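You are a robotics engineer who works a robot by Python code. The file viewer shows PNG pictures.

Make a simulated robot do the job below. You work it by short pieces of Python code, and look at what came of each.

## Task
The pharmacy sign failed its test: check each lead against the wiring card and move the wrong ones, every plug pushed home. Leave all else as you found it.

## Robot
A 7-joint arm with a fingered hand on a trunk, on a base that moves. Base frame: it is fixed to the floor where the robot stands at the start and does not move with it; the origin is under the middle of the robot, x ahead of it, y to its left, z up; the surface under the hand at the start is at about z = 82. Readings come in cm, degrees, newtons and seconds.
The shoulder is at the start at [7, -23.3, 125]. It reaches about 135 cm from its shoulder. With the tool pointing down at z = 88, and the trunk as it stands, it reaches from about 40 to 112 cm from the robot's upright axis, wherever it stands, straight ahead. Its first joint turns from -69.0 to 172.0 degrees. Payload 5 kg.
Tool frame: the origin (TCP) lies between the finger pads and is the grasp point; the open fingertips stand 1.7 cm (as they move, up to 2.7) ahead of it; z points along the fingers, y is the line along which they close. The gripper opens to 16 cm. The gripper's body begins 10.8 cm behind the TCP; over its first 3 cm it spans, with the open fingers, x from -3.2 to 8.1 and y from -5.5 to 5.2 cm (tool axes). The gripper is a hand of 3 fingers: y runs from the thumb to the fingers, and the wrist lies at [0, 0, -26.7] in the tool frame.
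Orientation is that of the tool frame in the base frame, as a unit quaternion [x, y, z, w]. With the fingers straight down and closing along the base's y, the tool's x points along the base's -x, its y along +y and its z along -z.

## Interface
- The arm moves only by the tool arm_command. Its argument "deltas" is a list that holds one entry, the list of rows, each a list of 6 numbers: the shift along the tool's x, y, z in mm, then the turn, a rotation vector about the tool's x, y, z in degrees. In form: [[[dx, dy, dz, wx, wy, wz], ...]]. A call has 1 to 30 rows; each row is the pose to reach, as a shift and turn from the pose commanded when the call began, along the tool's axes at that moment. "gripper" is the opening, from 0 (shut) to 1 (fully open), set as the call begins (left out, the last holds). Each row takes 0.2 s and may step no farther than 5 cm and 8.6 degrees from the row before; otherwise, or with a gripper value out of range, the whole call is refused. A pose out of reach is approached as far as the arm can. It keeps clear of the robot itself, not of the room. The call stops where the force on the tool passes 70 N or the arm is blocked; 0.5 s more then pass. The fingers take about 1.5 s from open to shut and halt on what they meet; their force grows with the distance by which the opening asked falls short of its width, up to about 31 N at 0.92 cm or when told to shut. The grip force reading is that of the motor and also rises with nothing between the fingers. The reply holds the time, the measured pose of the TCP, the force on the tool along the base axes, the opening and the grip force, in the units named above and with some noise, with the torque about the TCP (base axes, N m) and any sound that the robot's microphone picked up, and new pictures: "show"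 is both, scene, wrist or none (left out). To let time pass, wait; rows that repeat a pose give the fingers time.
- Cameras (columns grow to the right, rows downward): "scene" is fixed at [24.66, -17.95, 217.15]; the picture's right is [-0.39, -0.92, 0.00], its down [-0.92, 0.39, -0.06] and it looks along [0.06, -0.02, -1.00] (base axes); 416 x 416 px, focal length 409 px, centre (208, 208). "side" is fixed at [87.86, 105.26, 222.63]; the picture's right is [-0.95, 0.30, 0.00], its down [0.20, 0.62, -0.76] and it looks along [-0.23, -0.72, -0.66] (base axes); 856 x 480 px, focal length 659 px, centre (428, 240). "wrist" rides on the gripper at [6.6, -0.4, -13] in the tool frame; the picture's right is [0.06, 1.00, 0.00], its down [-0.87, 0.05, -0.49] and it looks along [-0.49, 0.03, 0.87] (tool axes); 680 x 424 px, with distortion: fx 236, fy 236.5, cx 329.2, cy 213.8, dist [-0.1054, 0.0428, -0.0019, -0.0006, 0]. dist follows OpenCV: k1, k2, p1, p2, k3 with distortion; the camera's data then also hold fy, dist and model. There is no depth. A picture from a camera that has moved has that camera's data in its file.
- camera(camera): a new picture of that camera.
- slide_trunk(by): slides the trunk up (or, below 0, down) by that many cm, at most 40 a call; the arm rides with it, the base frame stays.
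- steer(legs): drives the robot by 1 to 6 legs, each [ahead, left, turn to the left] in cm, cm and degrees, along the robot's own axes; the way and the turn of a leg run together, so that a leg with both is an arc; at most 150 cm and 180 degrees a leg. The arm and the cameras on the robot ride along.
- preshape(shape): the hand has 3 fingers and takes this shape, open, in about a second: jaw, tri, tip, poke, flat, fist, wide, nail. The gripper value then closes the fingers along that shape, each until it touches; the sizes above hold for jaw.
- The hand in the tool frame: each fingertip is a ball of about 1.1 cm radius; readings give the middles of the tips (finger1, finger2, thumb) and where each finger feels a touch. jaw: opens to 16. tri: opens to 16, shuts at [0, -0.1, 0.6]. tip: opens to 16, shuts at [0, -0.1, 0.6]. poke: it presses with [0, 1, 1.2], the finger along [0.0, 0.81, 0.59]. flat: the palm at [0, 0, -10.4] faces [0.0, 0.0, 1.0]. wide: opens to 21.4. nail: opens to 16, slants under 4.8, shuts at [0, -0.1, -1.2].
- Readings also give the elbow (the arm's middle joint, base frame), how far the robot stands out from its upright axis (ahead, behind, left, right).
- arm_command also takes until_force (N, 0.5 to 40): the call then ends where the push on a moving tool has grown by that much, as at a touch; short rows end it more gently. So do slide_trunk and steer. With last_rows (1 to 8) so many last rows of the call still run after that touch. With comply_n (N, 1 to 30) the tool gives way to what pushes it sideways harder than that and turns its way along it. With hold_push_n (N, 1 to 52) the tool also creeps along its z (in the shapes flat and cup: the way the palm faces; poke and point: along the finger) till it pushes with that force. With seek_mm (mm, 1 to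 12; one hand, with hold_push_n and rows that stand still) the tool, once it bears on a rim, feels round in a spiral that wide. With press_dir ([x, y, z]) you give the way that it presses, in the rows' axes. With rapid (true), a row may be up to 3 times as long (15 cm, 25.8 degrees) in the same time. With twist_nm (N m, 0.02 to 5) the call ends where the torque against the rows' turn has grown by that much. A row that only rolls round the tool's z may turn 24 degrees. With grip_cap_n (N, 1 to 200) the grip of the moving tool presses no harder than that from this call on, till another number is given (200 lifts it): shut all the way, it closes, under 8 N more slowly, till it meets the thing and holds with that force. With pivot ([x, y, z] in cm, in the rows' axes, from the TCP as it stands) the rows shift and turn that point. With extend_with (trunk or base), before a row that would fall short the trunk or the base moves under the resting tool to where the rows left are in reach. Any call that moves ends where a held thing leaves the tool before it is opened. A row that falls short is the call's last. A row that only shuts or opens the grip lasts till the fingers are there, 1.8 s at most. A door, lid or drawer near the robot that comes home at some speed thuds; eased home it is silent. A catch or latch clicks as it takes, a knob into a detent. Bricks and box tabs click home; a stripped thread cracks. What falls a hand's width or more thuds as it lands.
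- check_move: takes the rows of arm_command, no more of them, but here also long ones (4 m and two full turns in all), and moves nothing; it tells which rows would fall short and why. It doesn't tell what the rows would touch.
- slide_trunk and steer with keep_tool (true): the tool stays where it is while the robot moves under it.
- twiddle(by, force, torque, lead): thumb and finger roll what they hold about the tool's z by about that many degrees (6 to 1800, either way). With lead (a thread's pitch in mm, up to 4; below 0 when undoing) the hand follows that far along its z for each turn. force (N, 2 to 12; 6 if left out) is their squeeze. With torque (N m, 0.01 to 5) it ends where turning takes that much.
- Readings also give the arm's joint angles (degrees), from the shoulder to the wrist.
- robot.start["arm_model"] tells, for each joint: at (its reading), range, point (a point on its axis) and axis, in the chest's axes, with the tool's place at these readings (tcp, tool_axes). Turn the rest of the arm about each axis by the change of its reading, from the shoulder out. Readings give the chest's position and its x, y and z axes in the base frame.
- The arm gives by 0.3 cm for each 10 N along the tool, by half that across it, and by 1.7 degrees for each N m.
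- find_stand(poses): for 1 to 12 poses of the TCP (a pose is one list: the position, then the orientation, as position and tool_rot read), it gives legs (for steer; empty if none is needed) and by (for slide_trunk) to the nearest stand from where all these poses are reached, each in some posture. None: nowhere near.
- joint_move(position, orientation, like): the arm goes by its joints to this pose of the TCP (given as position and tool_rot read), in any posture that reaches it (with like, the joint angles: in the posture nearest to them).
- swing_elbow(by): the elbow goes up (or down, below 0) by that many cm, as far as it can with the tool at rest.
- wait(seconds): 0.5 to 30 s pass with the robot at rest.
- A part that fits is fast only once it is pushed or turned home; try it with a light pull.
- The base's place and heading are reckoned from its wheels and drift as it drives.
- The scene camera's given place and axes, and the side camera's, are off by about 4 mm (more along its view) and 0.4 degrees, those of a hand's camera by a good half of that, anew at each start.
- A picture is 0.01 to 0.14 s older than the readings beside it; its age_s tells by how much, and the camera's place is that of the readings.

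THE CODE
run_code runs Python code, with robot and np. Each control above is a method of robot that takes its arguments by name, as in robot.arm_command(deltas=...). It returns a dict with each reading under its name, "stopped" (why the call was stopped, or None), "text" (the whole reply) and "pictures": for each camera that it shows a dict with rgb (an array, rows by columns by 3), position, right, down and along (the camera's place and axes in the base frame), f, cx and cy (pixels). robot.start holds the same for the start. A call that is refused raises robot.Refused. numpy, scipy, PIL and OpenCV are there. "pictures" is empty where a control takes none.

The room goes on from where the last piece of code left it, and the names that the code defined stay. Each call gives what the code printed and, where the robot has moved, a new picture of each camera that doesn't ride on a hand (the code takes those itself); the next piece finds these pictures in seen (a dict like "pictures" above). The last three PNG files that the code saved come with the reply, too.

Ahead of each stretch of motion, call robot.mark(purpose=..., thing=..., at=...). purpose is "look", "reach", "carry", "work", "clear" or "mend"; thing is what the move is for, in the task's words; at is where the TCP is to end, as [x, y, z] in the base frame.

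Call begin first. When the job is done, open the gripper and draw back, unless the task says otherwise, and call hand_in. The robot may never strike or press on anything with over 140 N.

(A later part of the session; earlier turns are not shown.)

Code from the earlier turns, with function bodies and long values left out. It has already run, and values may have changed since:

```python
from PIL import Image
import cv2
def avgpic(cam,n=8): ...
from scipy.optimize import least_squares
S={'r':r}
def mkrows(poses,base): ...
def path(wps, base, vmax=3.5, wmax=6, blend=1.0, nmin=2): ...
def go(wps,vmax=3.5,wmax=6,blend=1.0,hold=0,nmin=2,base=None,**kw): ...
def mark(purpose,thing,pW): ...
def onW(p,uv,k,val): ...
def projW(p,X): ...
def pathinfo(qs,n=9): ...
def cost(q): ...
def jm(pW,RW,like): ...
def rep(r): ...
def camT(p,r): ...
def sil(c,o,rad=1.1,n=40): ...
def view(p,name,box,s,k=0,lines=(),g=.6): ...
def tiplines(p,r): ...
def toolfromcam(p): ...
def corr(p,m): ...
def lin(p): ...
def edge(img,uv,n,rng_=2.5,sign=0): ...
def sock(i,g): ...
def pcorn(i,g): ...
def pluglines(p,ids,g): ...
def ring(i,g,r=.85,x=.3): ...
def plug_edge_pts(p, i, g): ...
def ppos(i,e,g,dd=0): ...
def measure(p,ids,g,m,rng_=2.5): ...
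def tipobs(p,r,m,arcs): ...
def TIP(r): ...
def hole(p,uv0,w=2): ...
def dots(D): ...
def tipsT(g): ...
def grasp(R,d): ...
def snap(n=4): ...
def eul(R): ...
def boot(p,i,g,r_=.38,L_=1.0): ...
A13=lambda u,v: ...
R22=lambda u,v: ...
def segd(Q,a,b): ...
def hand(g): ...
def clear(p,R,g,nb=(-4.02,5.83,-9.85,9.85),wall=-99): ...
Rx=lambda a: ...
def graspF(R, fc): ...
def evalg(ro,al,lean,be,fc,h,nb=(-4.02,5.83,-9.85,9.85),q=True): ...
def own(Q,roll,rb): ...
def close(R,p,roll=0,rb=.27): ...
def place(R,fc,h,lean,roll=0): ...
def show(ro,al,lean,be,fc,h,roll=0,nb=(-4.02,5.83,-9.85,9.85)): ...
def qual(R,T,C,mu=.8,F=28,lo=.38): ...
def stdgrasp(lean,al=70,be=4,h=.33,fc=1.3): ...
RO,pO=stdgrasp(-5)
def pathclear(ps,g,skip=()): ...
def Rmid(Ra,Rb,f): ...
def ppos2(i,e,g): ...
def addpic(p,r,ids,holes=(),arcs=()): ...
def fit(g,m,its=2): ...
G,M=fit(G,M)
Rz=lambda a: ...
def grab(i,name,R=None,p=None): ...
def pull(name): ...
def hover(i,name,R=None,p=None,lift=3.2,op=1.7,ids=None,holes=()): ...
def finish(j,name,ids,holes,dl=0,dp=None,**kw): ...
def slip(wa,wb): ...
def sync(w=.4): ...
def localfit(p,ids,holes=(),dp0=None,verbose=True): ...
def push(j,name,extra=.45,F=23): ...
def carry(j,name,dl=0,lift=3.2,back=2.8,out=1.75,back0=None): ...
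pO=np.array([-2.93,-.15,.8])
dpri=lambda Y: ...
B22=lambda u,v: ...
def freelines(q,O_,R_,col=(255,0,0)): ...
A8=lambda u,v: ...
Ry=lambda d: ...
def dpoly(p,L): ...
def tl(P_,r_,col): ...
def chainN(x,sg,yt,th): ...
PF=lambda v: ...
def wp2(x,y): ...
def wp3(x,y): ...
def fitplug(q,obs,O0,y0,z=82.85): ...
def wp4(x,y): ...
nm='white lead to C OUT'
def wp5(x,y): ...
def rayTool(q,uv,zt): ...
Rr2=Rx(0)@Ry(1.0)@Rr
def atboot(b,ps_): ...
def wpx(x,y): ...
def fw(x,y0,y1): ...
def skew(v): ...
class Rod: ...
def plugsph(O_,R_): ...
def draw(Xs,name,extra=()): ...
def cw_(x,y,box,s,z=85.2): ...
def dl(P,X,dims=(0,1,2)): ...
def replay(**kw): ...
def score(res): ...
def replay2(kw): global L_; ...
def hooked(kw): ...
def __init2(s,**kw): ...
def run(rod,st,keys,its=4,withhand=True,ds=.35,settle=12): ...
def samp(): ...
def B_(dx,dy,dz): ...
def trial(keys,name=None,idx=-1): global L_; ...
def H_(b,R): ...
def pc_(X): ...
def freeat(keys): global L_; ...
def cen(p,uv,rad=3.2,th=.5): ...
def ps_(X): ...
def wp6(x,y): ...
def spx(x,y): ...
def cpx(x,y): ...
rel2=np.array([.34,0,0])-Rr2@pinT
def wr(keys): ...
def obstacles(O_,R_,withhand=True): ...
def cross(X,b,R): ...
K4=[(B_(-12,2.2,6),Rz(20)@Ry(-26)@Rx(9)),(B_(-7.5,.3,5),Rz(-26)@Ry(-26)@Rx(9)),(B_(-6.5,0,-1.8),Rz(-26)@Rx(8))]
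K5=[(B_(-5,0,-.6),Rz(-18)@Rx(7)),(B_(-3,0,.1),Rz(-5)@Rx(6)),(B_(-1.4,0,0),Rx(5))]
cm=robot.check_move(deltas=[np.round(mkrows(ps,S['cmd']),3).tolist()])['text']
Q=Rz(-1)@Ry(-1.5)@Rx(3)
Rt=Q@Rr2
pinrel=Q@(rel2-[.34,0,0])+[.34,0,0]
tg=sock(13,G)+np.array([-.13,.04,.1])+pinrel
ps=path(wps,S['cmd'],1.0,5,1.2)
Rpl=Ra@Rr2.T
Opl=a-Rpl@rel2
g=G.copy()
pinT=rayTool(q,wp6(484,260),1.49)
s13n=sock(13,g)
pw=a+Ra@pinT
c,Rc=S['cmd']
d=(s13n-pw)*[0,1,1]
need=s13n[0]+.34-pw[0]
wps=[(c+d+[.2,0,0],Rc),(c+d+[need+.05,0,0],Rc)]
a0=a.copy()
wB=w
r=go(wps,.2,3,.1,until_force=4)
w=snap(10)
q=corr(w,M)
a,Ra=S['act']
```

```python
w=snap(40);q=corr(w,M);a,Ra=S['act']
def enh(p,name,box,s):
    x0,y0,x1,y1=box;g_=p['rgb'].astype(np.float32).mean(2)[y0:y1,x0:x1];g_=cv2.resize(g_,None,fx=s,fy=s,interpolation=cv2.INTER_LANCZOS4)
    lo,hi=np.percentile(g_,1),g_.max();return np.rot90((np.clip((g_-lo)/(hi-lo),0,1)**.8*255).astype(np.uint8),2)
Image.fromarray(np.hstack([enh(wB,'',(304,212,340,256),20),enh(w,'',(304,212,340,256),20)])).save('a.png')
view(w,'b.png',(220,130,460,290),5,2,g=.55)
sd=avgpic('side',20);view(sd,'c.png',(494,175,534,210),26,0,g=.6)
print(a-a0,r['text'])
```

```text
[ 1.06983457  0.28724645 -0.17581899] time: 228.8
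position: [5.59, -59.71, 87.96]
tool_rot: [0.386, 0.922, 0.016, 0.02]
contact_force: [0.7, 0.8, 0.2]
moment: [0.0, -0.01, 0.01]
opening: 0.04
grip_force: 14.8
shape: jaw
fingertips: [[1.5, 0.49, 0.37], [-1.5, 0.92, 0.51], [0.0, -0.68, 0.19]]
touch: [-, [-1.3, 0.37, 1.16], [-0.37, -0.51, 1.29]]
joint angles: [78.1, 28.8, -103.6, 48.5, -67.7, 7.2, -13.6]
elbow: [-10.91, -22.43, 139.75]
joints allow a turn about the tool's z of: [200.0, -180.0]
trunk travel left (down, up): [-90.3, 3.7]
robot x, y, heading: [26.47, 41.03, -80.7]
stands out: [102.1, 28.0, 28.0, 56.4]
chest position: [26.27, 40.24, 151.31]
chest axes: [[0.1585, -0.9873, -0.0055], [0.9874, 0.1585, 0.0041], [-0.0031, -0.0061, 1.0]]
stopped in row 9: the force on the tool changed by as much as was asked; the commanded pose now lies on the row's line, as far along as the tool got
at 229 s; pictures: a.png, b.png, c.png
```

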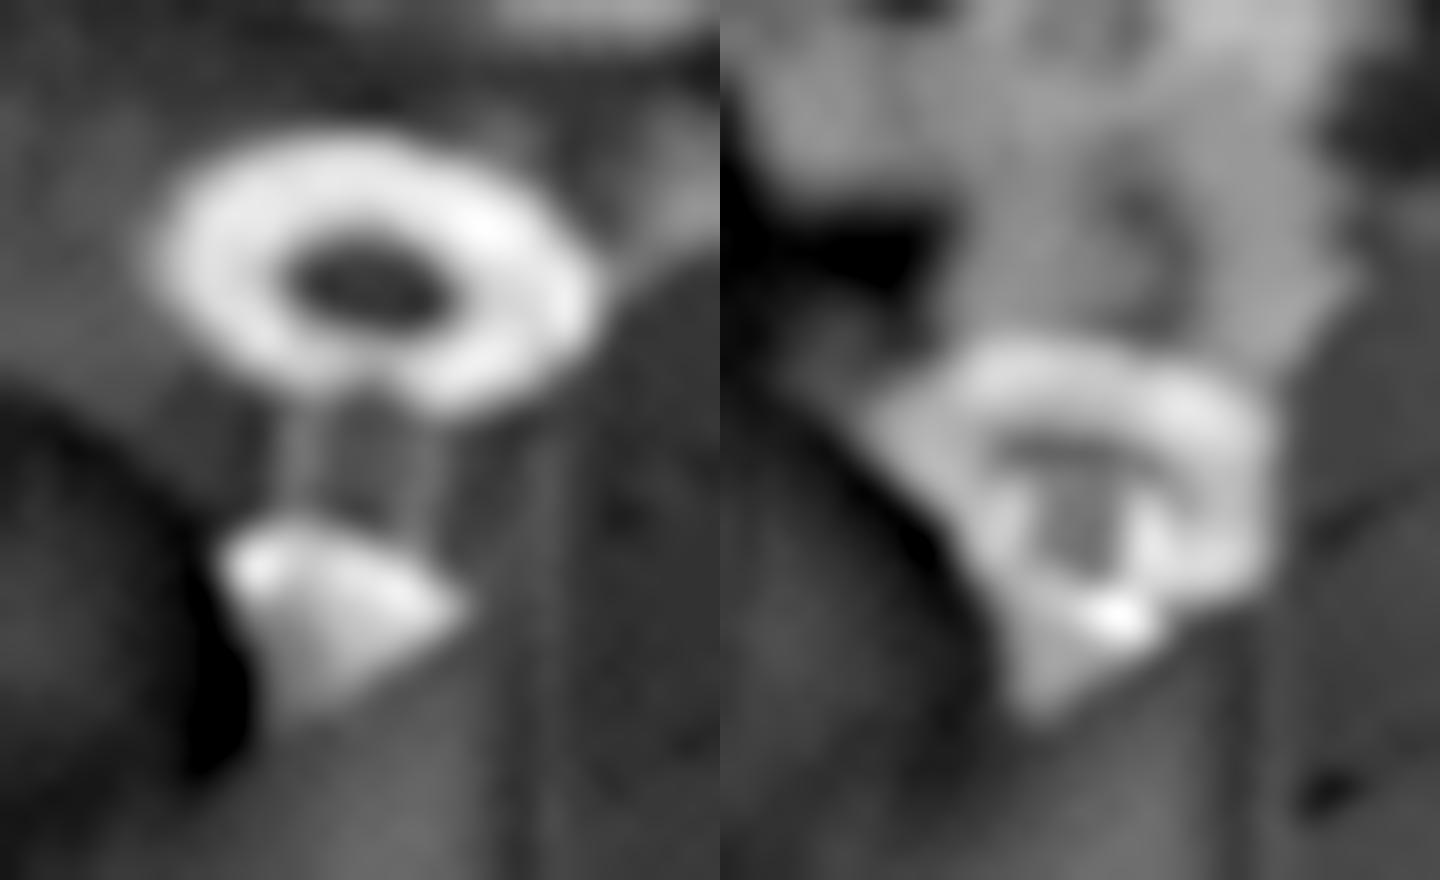

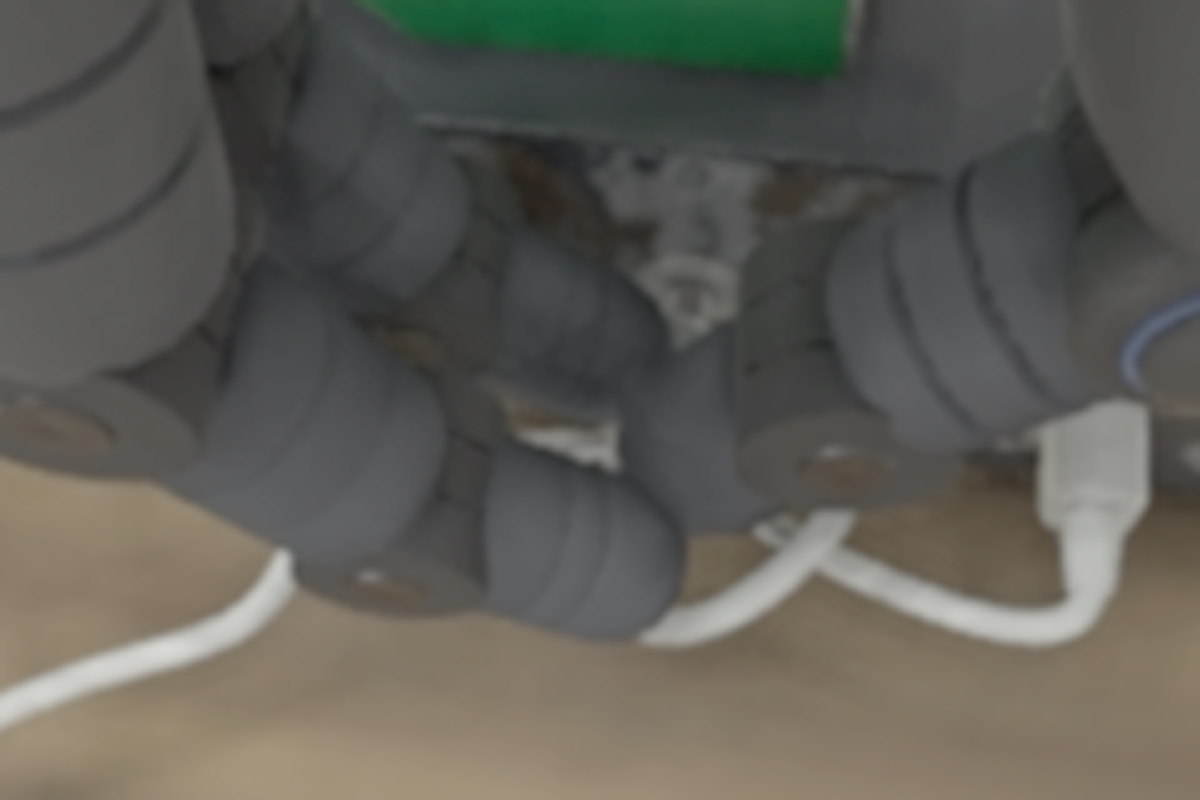

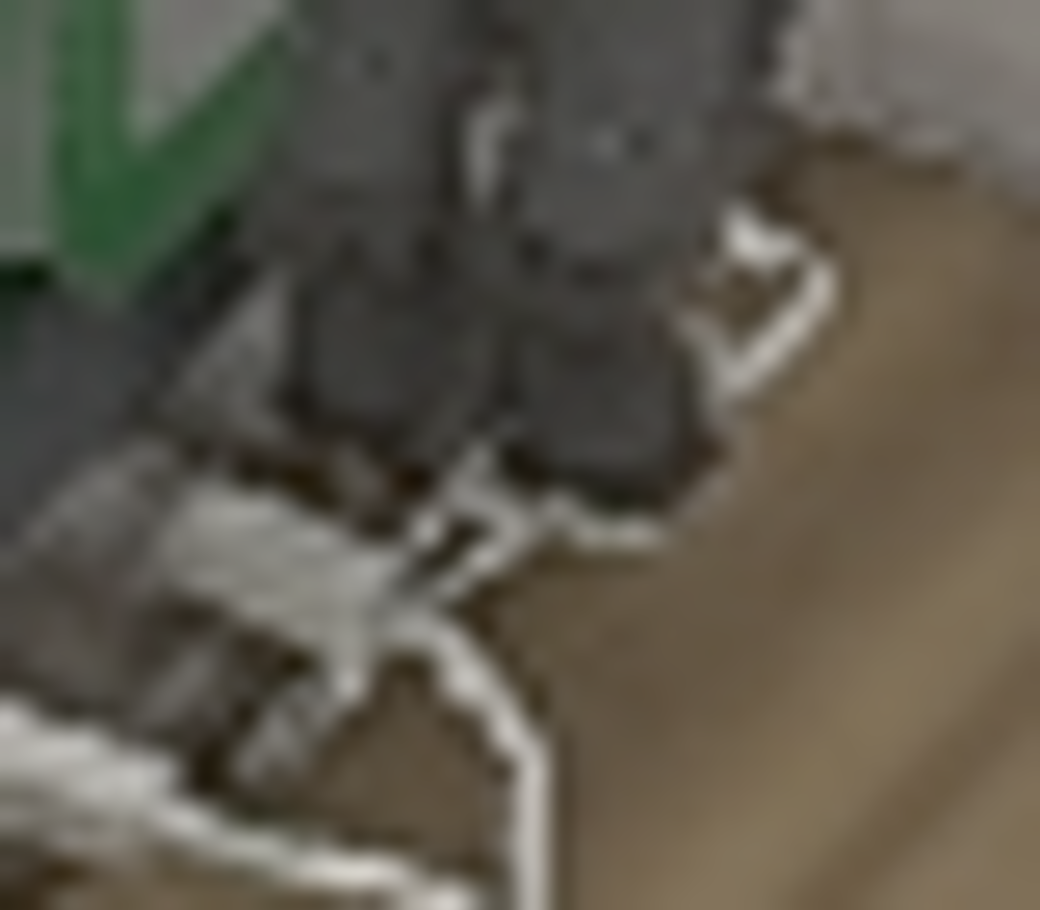

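```python
S['cmd']=(a.copy(),Ra.copy());c,Rc=S['cmd']
wps=[(c+[.04,-.04,.2],Rc),(c+[.52,-.04,.2],Rc)]
mark('work',nm,wps[-1][0])
a0=a.copy();wB=w
r=go(wps,.16,3,.05,until_force=4)
w=snap(30);q=corr(w,M);a,Ra=S['act'];print('moved',(a-a0).round(2))
Image.fromarray(np.hstack([enh(wB,'',(304,212,340,256),20),enh(w,'',(304,212,340,256),20)])).save('a.png')
view(w,'c.png',(290,150,370,260),10,2,g=.55)
```

```text
t 230.7 stop stopped in row 6: the force on the tool changed by as much as was asked; the commanded pose now lies on the row's line, as far along as the tool got p [ -1.44 -63.37  88.11] al/be/ro [  87.1   67.5 -118.6] F [-0.4  1.6  0.9] M [-0.03  0.02  0.05] open 0.04 grip 14.5 elb [-40. -53. 140.] q [78, 29, -104, 48, -68, 7, -14] tips [[1.5, 0.49, 0.37], [-1.58, 0.73, 0.49], [0.0, -0.68, 0.19]]
   > touch: [-, [-1.24, 0.27, 1.28], [-0.3, -0.56, 1.34]]
   > stopped in row 6: the force on the tool changed by as much as was asked; the commanded pose now lies on the row's line, as far along as the tool got
moved [ 0.44 -0.15  0.28]
at 231 s; pictures: scene, side, a.png, c.png
```

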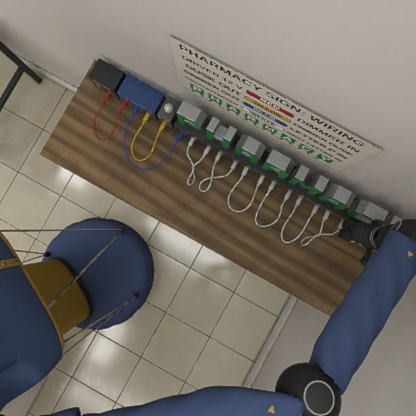

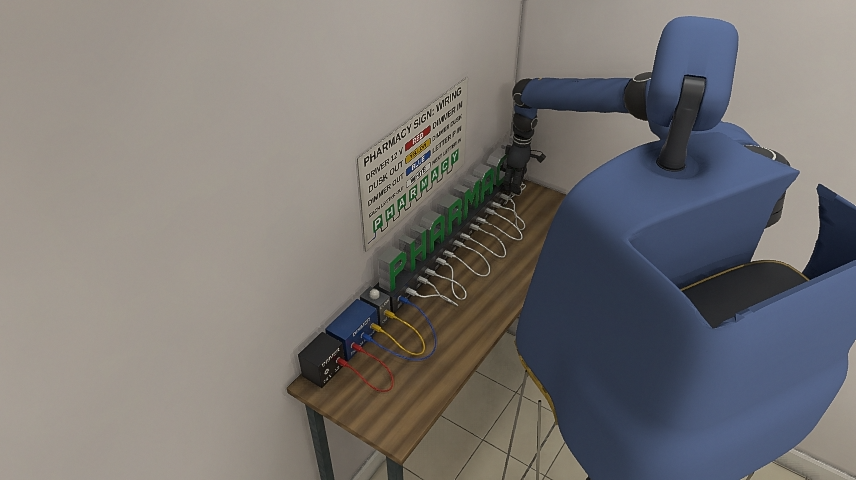

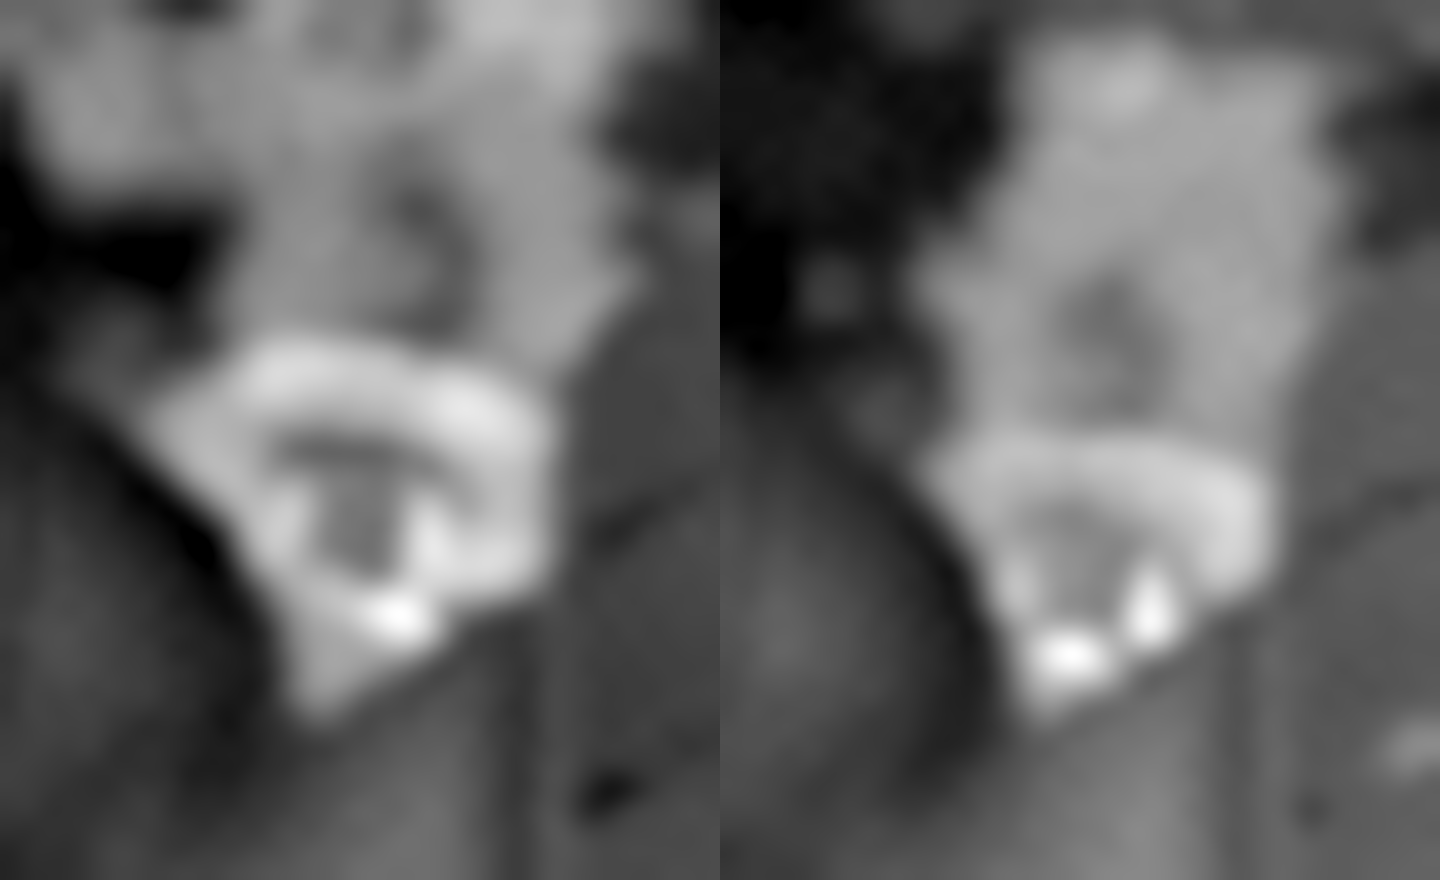

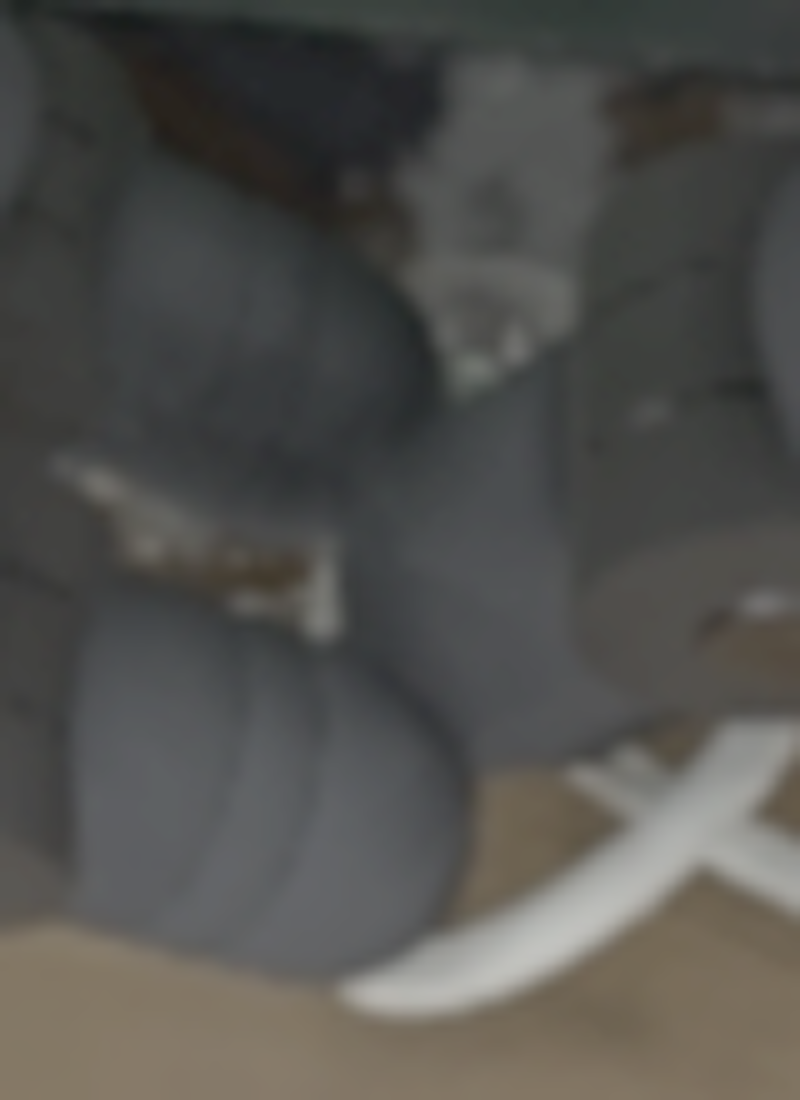

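```python
S['cmd']=(a.copy(),Ra.copy());c,Rc=S['cmd']
wps=[(c+[-.2,0,0],Rc)]
mark('mend',nm,wps[-1][0])
a0=a.copy();wB=w
r=go(wps,.2,3,.05,hold=2)
w=snap(30);q=corr(w,M);a,Ra=S['act'];print('moved',(a-a0).round(2))
Image.fromarray(np.hstack([enh(wB,'',(304,212,340,256),20),enh(w,'',(304,212,340,256),20)])).save('a.png')
view(w,'c.png',(290,150,370,260),10,2,g=.55)
sd=avgpic('side',30);view(sd,'b.png',(494,175,534,210),26,0,g=.6)
```

```text
t 231.5 stop None p [ -1.41 -63.38  88.26] al/be/ro [  87.1   67.5 -118.6] F [2.7 1.2 0.2] M [ 0.01 -0.03  0.06] open 0.04 grip 15.1 elb [-41. -53. 140.] q [78, 29, -104, 49, -68, 7, -14] tips [[1.5, 0.49, 0.37], [-1.58, 0.73, 0.49], [0.0, -0.68, 0.19]]
   > mean force: [2.46, -0.78, -0.23]
   > touch: [-, [-1.22, 0.2, 1.1], [-0.31, -0.51, 1.16]]
moved [-0.28 -0.02  0.05]
at 232 s; pictures: scene, side, a.png, c.png, b.png
```

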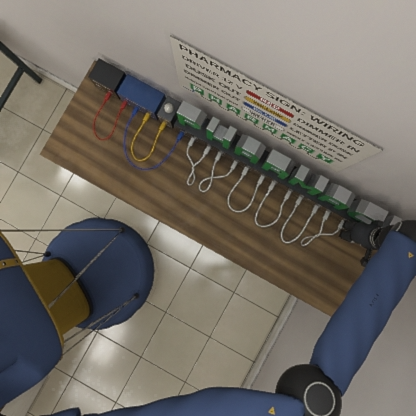

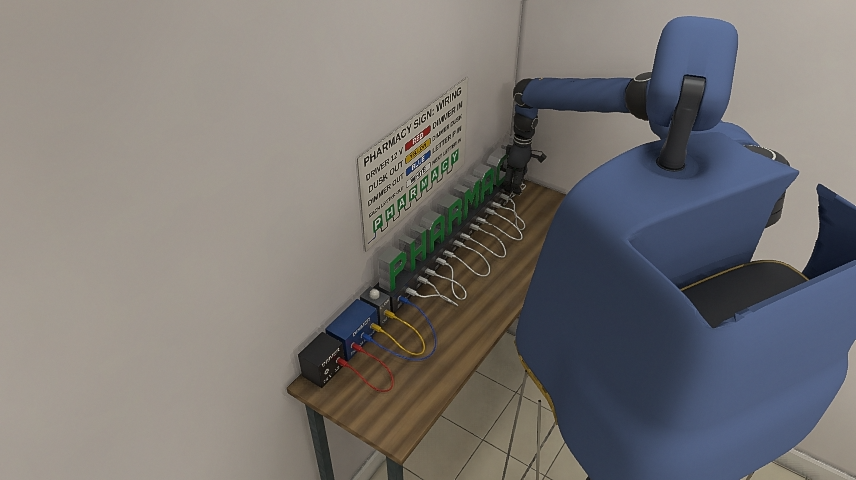

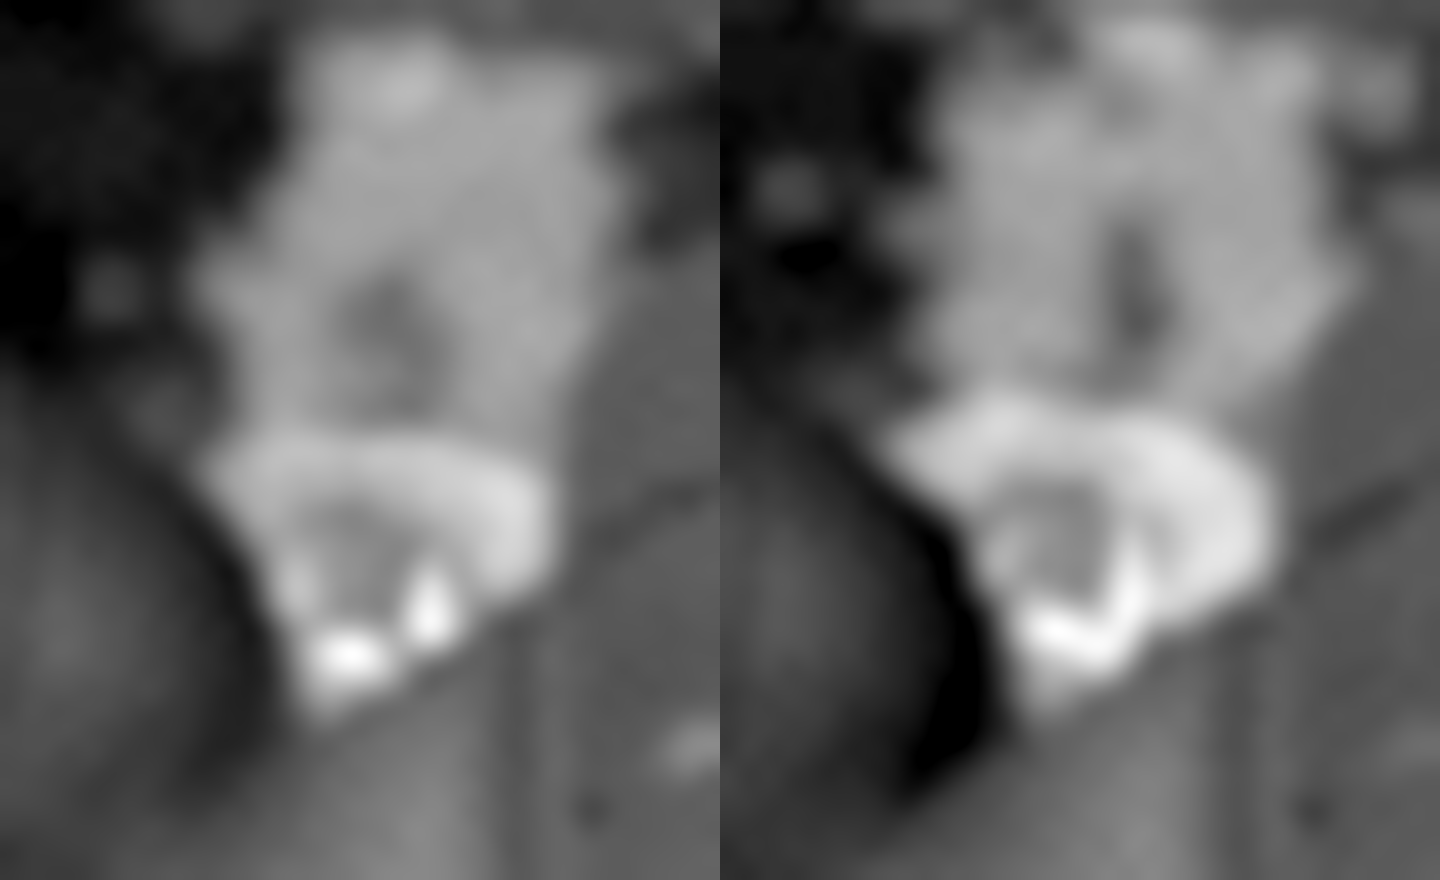

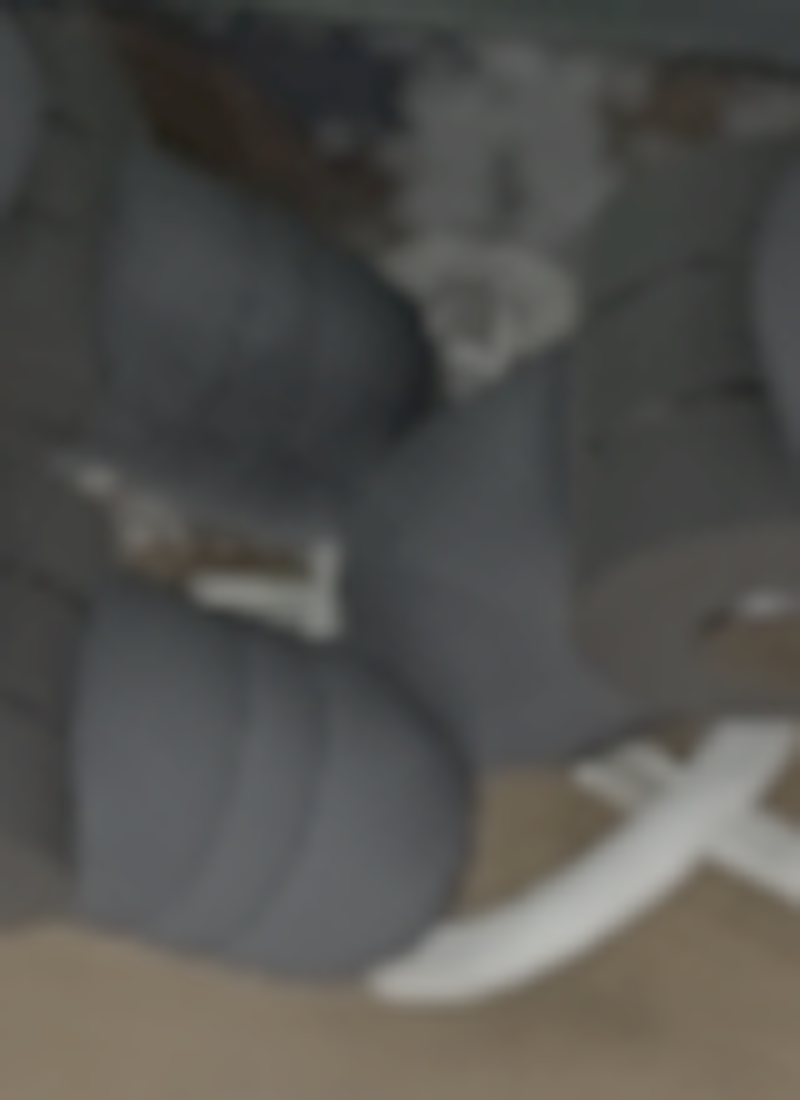

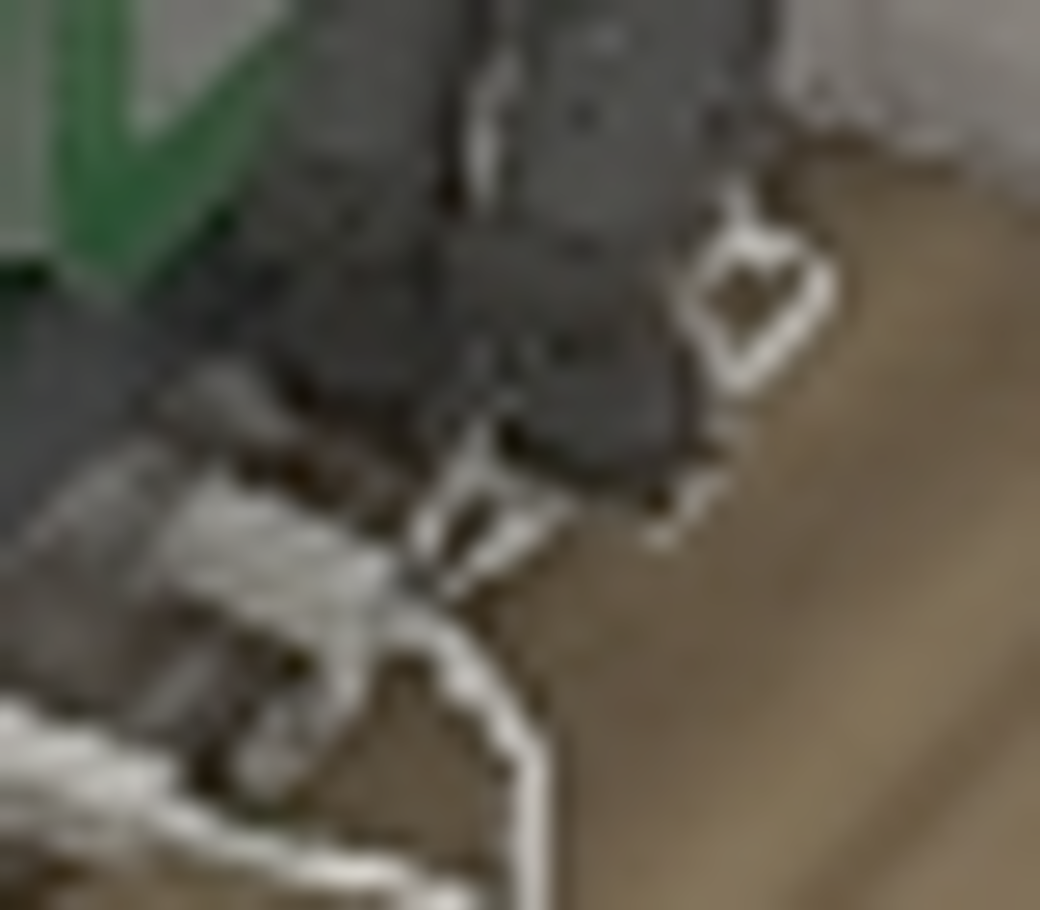

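```python
S['dp']=np.array([-.2,.04,.06]);s13n=sock(13,G)+S['dp']
RG=Rx(3)@RO;pGs=Rx(3)@pO+[-.62,0,0]
for op in (2.1,1.5): print(op,pathclear([(sock(13,G)+pGs+[0,0,dz],RG) for dz in (.9,0,-.2)],op,skip=(13,)).round(2).tolist())
print((np.array([[1.5,2.1,.6],[-1.5,2.1,.6],[0,-2.25,.5]])@RG.T+pGs+[.62,0,0]).round(2))
c,Rc=S['cmd'];hv=s13n+pGs+[0,0,1.0];print((hv-a).round(2))
ps=[(c+[.05,0,.08],Rc),(c+[.05,0,.2],Rc)]+path([(hv+[0,0,.15],Rmid(Rc,RG,.6)),(hv,RG)],(c+[.05,0,.2],Rc),.6,5,.4)
print(len(ps),pathclear(ps,2.1,skip=(13,)).round(2).min(0))
mark('mend',nm,hv)
r=rep(robot.arm_command(deltas=[np.round(mkrows(ps,S['cmd']),3).tolist()],gripper=2.1/16));S['cmd']=None if r['stopped'] else ps[-1]
w=snap(20);sync();q=corr(w,M);a,Ra=S['act'];g=G.copy();g[:3]+=S['dp']
view(w,'a.png',(260,130,400,260),8,2,freelines(q,s13n+[-.62,0,0],Rx(-35))+[(projW(q,ring(13,g)),(0,255,0))],g=.55)
view(w,'b.png',(260,130,400,260),8,2,g=.55)
view(w,'c.png',(0,0,680,424),2,2)
```

```text
2.1 [[4.05, 1.17, 0.91, 0.96, 5.32], [3.15, 1.17, 0.32, 0.57, 5.32], [2.95, 1.17, 0.19, 0.42, 5.32]]
1.5 [[4.09, 1.15, 1.1, 1.16, 5.32], [3.19, 1.15, 0.51, 0.74, 5.32], [2.99, 1.15, 0.38, 0.61, 5.32]]
[[-4.28  1.95  0.  ]
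 [-1.47  2.    1.05]
 [-2.6  -2.34  0.02]]
[-0.36 -0.16  0.14]
8 [4.21 0.84 0.22 0.83 5.36]
t 234.4 stop None p [ -1.97 -63.6   88.3 ] al/be/ro [  68.3   24.4 -158.3] F [ 0.3  0.8 -0.5] M [ 0.01  0.01 -0.01] open 2.07 grip 0.0 elb [-53. -59. 137.] q [72, 42, -94, 64, -51, 6, -10] tips [[1.5, 2.11, 0.72], [-1.51, 2.1, 0.73], [0.0, -2.27, 0.51]]
   act-cmd [-0.07  0.13  0.11] [-0.1  0.3  0. ]
at 234 s; pictures: scene, side, a.png, b.png, c.png
```

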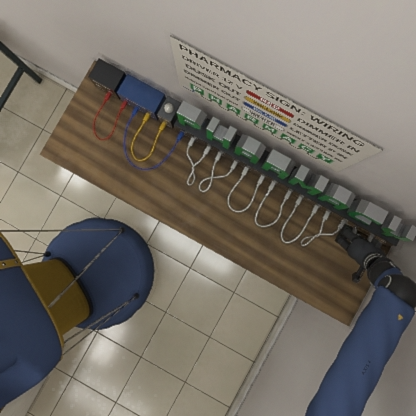

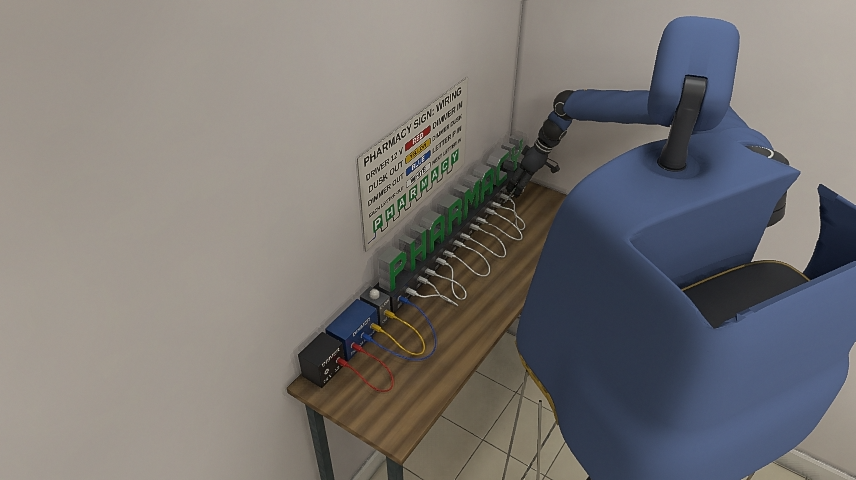

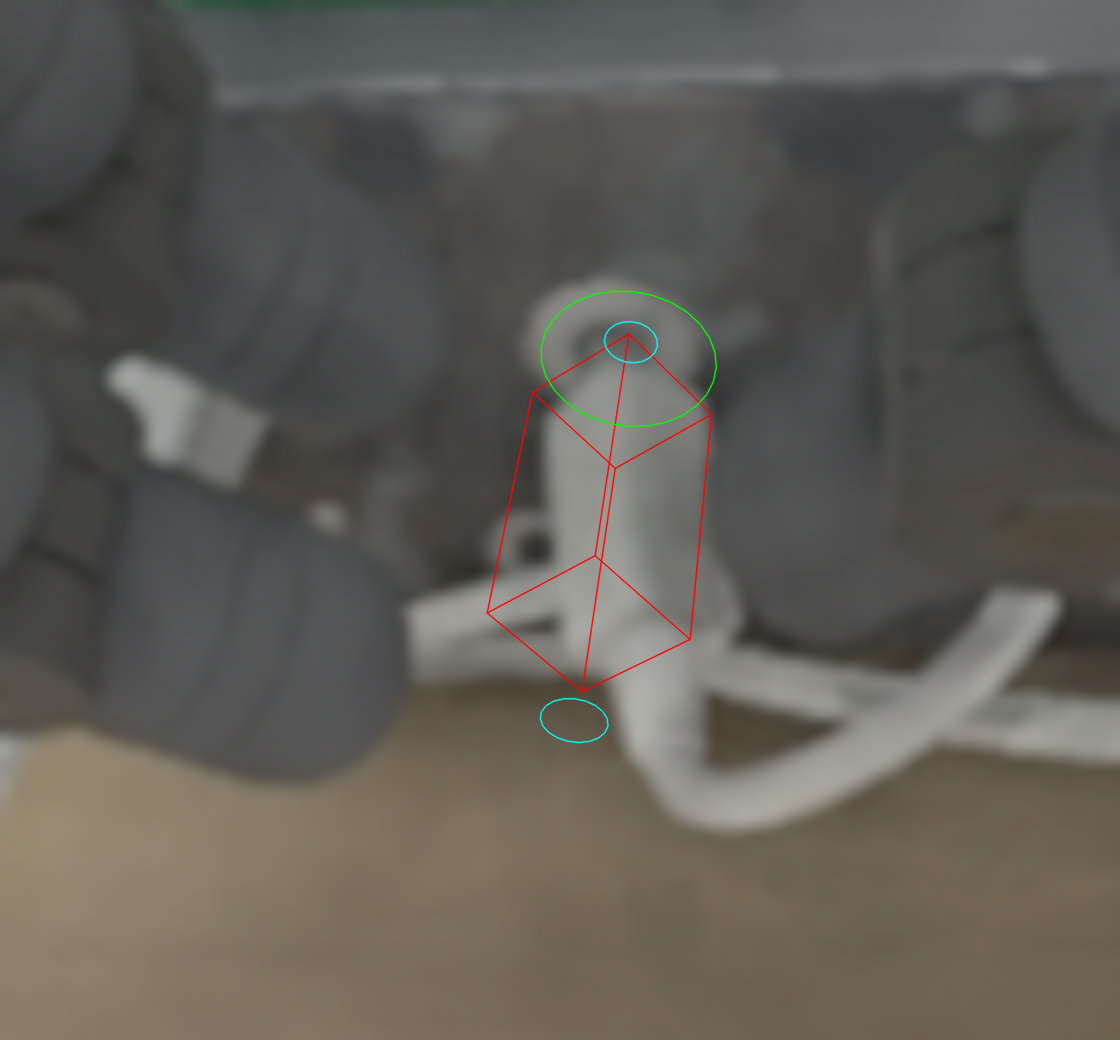

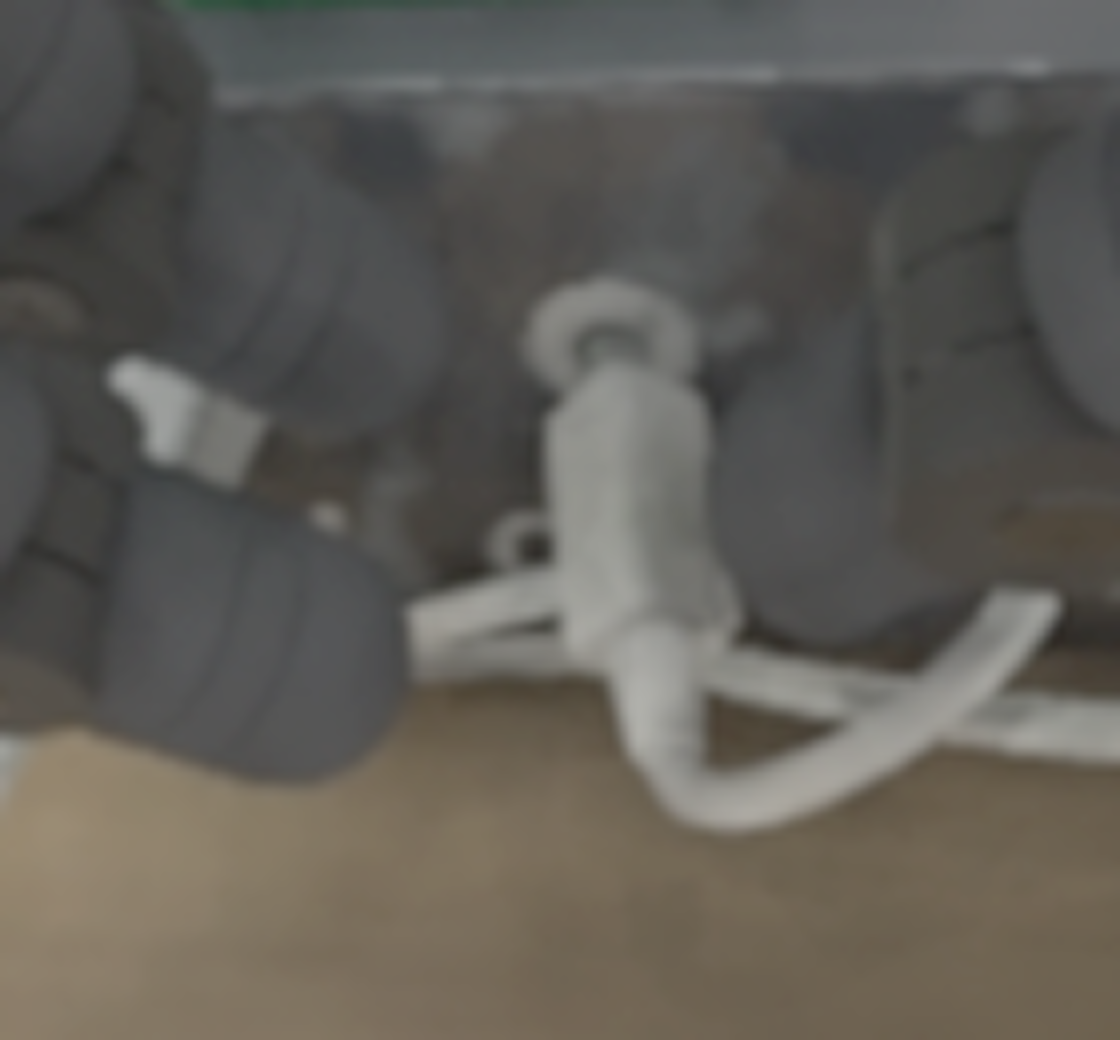

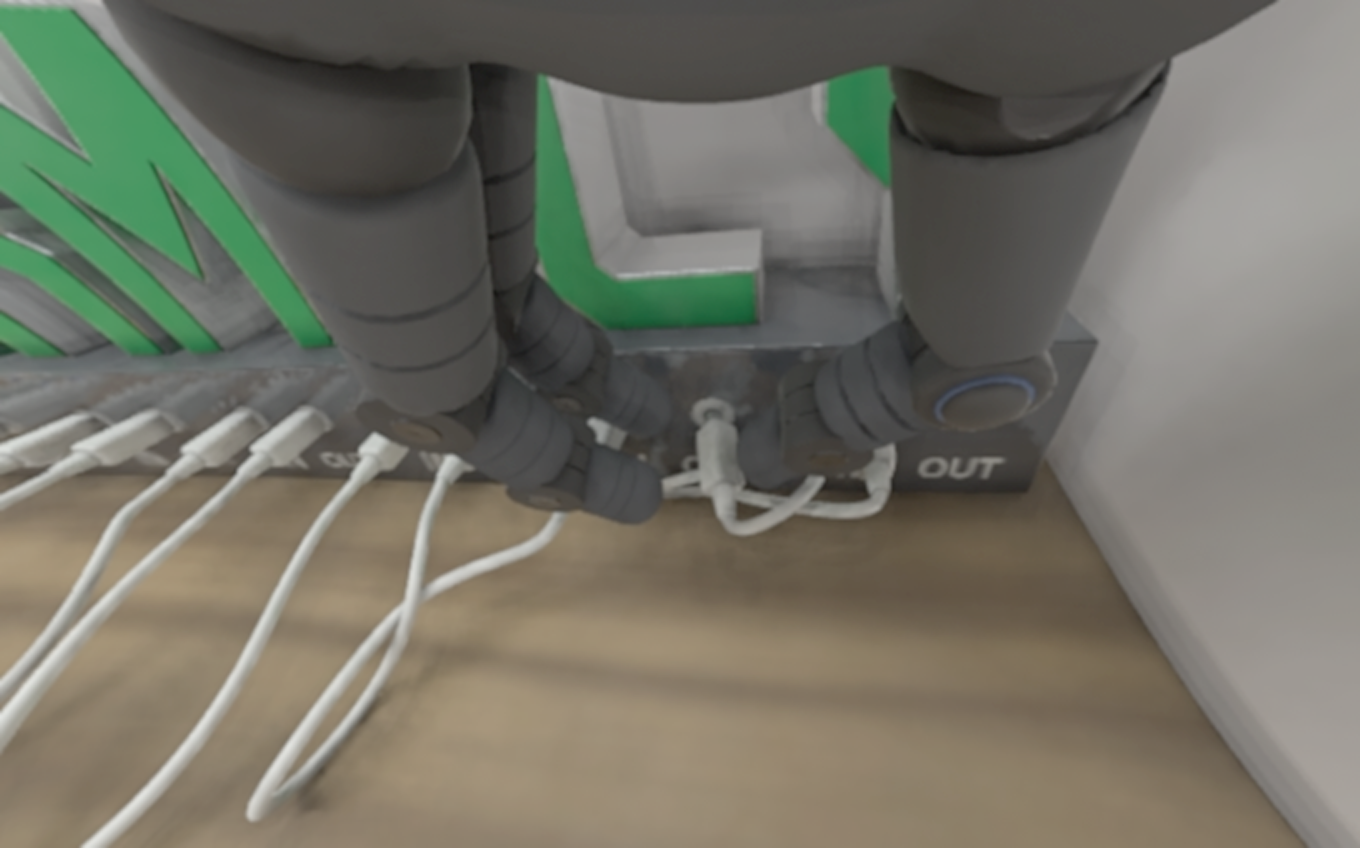

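```python
def wp7(x,y): return np.array([400-(x+.5)/8-.5,260-(y+.5)/8-.5])
S['dp']=localfit(w,[9,10,11],[]);g=G.copy();g[:3]+=S['dp'];s13n=sock(13,g)
print('hole px',projW(q,s13n+[-.3,0,0])[0],wp7(612,345))
hn=onW(q,wp7(612,345),0,s13n[0]-.3);print((hn-s13n).round(2));s13n=hn+[.3,0,0]
k=.53
obs=[([-4.1,0,0],wp7(672,768)),([-3.05,-k,k],wp7(632,612)),([-3.05,-k,-k],wp7(738,618)),([-3.05,k,k],wp7(568,650)),([-.38,-k,k],wp7(615,368)),([-.38,k,k],wp7(548,420)),([-.38,-k,-k],wp7(706,405))]
def pose(v):
    R=Rz(v[0])@Ry(v[1])@Rx(v[2]);return s13n+[-.3,0,0]-R@[.45-v[3],0,0],R
def f(v):
    O_,R=pose(v);return np.r_[np.concatenate([projW(q,O_+R@np.array(P_))[0]-uv for P_,uv in obs]),(v[3]-.1)/.1]
s=least_squares(f,[10,-5,-45,.1]);print(s.x.round(2),s.fun.round(1));Of,Rf=pose(s.x);print((Of-s13n).round(2),(Of+Rf@[-4.1,0,0]-s13n).round(2))
view(w,'a.png',(260,130,400,260),8,2,freelines(q,Of,Rf),g=.55)
print('tips',(np.array(r['fingertips'])@Ra.T+a-s13n).round(2))
sd=avgpic('side',30);view(sd,'b.png',(494,175,540,215),22,0,g=.6)
g_=w['rgb'].astype(np.float32).mean(2)
for p in ((760,805),(850,765),(950,690),(1025,605)):
    print(p,[(onW(q,wp7(*p),2,s13n[2]+dz)-s13n).round(1).tolist() for dz in (-1,0,1)])
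```

```text
dp [-0.03  0.14  0.18] prior [-0.13  0.    0.1 ] n 18 cost 3.3
hole px [322.16050345 216.98259321] [322.9375 216.3125]
[-0.3   0.07 -0.07]
[ 10.81 -10.3  -49.22   0.04] [ 0.5  1.1 -1.   1.1 -0.2 -2.1  0.1 -1.8  0.9  1.3  0.7 -0.3  0.9  1.4 -0.6]
[-0.7  -0.08 -0.07] [-4.66 -0.83 -0.81]
tips [[-5.11  1.94  0.95]
 [-2.27  1.99  1.97]
 [-3.46 -2.39  1.06]]
(760, 805) [[-5.0, -1.6, -1.0], [-5.7, -1.7, 0.0], [-6.5, -1.8, 1.0]]
(850, 765) [[-4.5, -2.3, -1.0], [-5.3, -2.3, 0.0], [-6.1, -2.4, 1.0]]
(950, 690) [[-3.7, -3.1, -1.0], [-4.6, -3.1, 0.0], [-5.4, -3.1, 1.0]]
(1025, 605) [[-2.7, -3.8, -1.0], [-3.7, -3.7, 0.0], [-4.6, -3.6, 1.0]]
at 234 s; pictures: a.png, b.png
```

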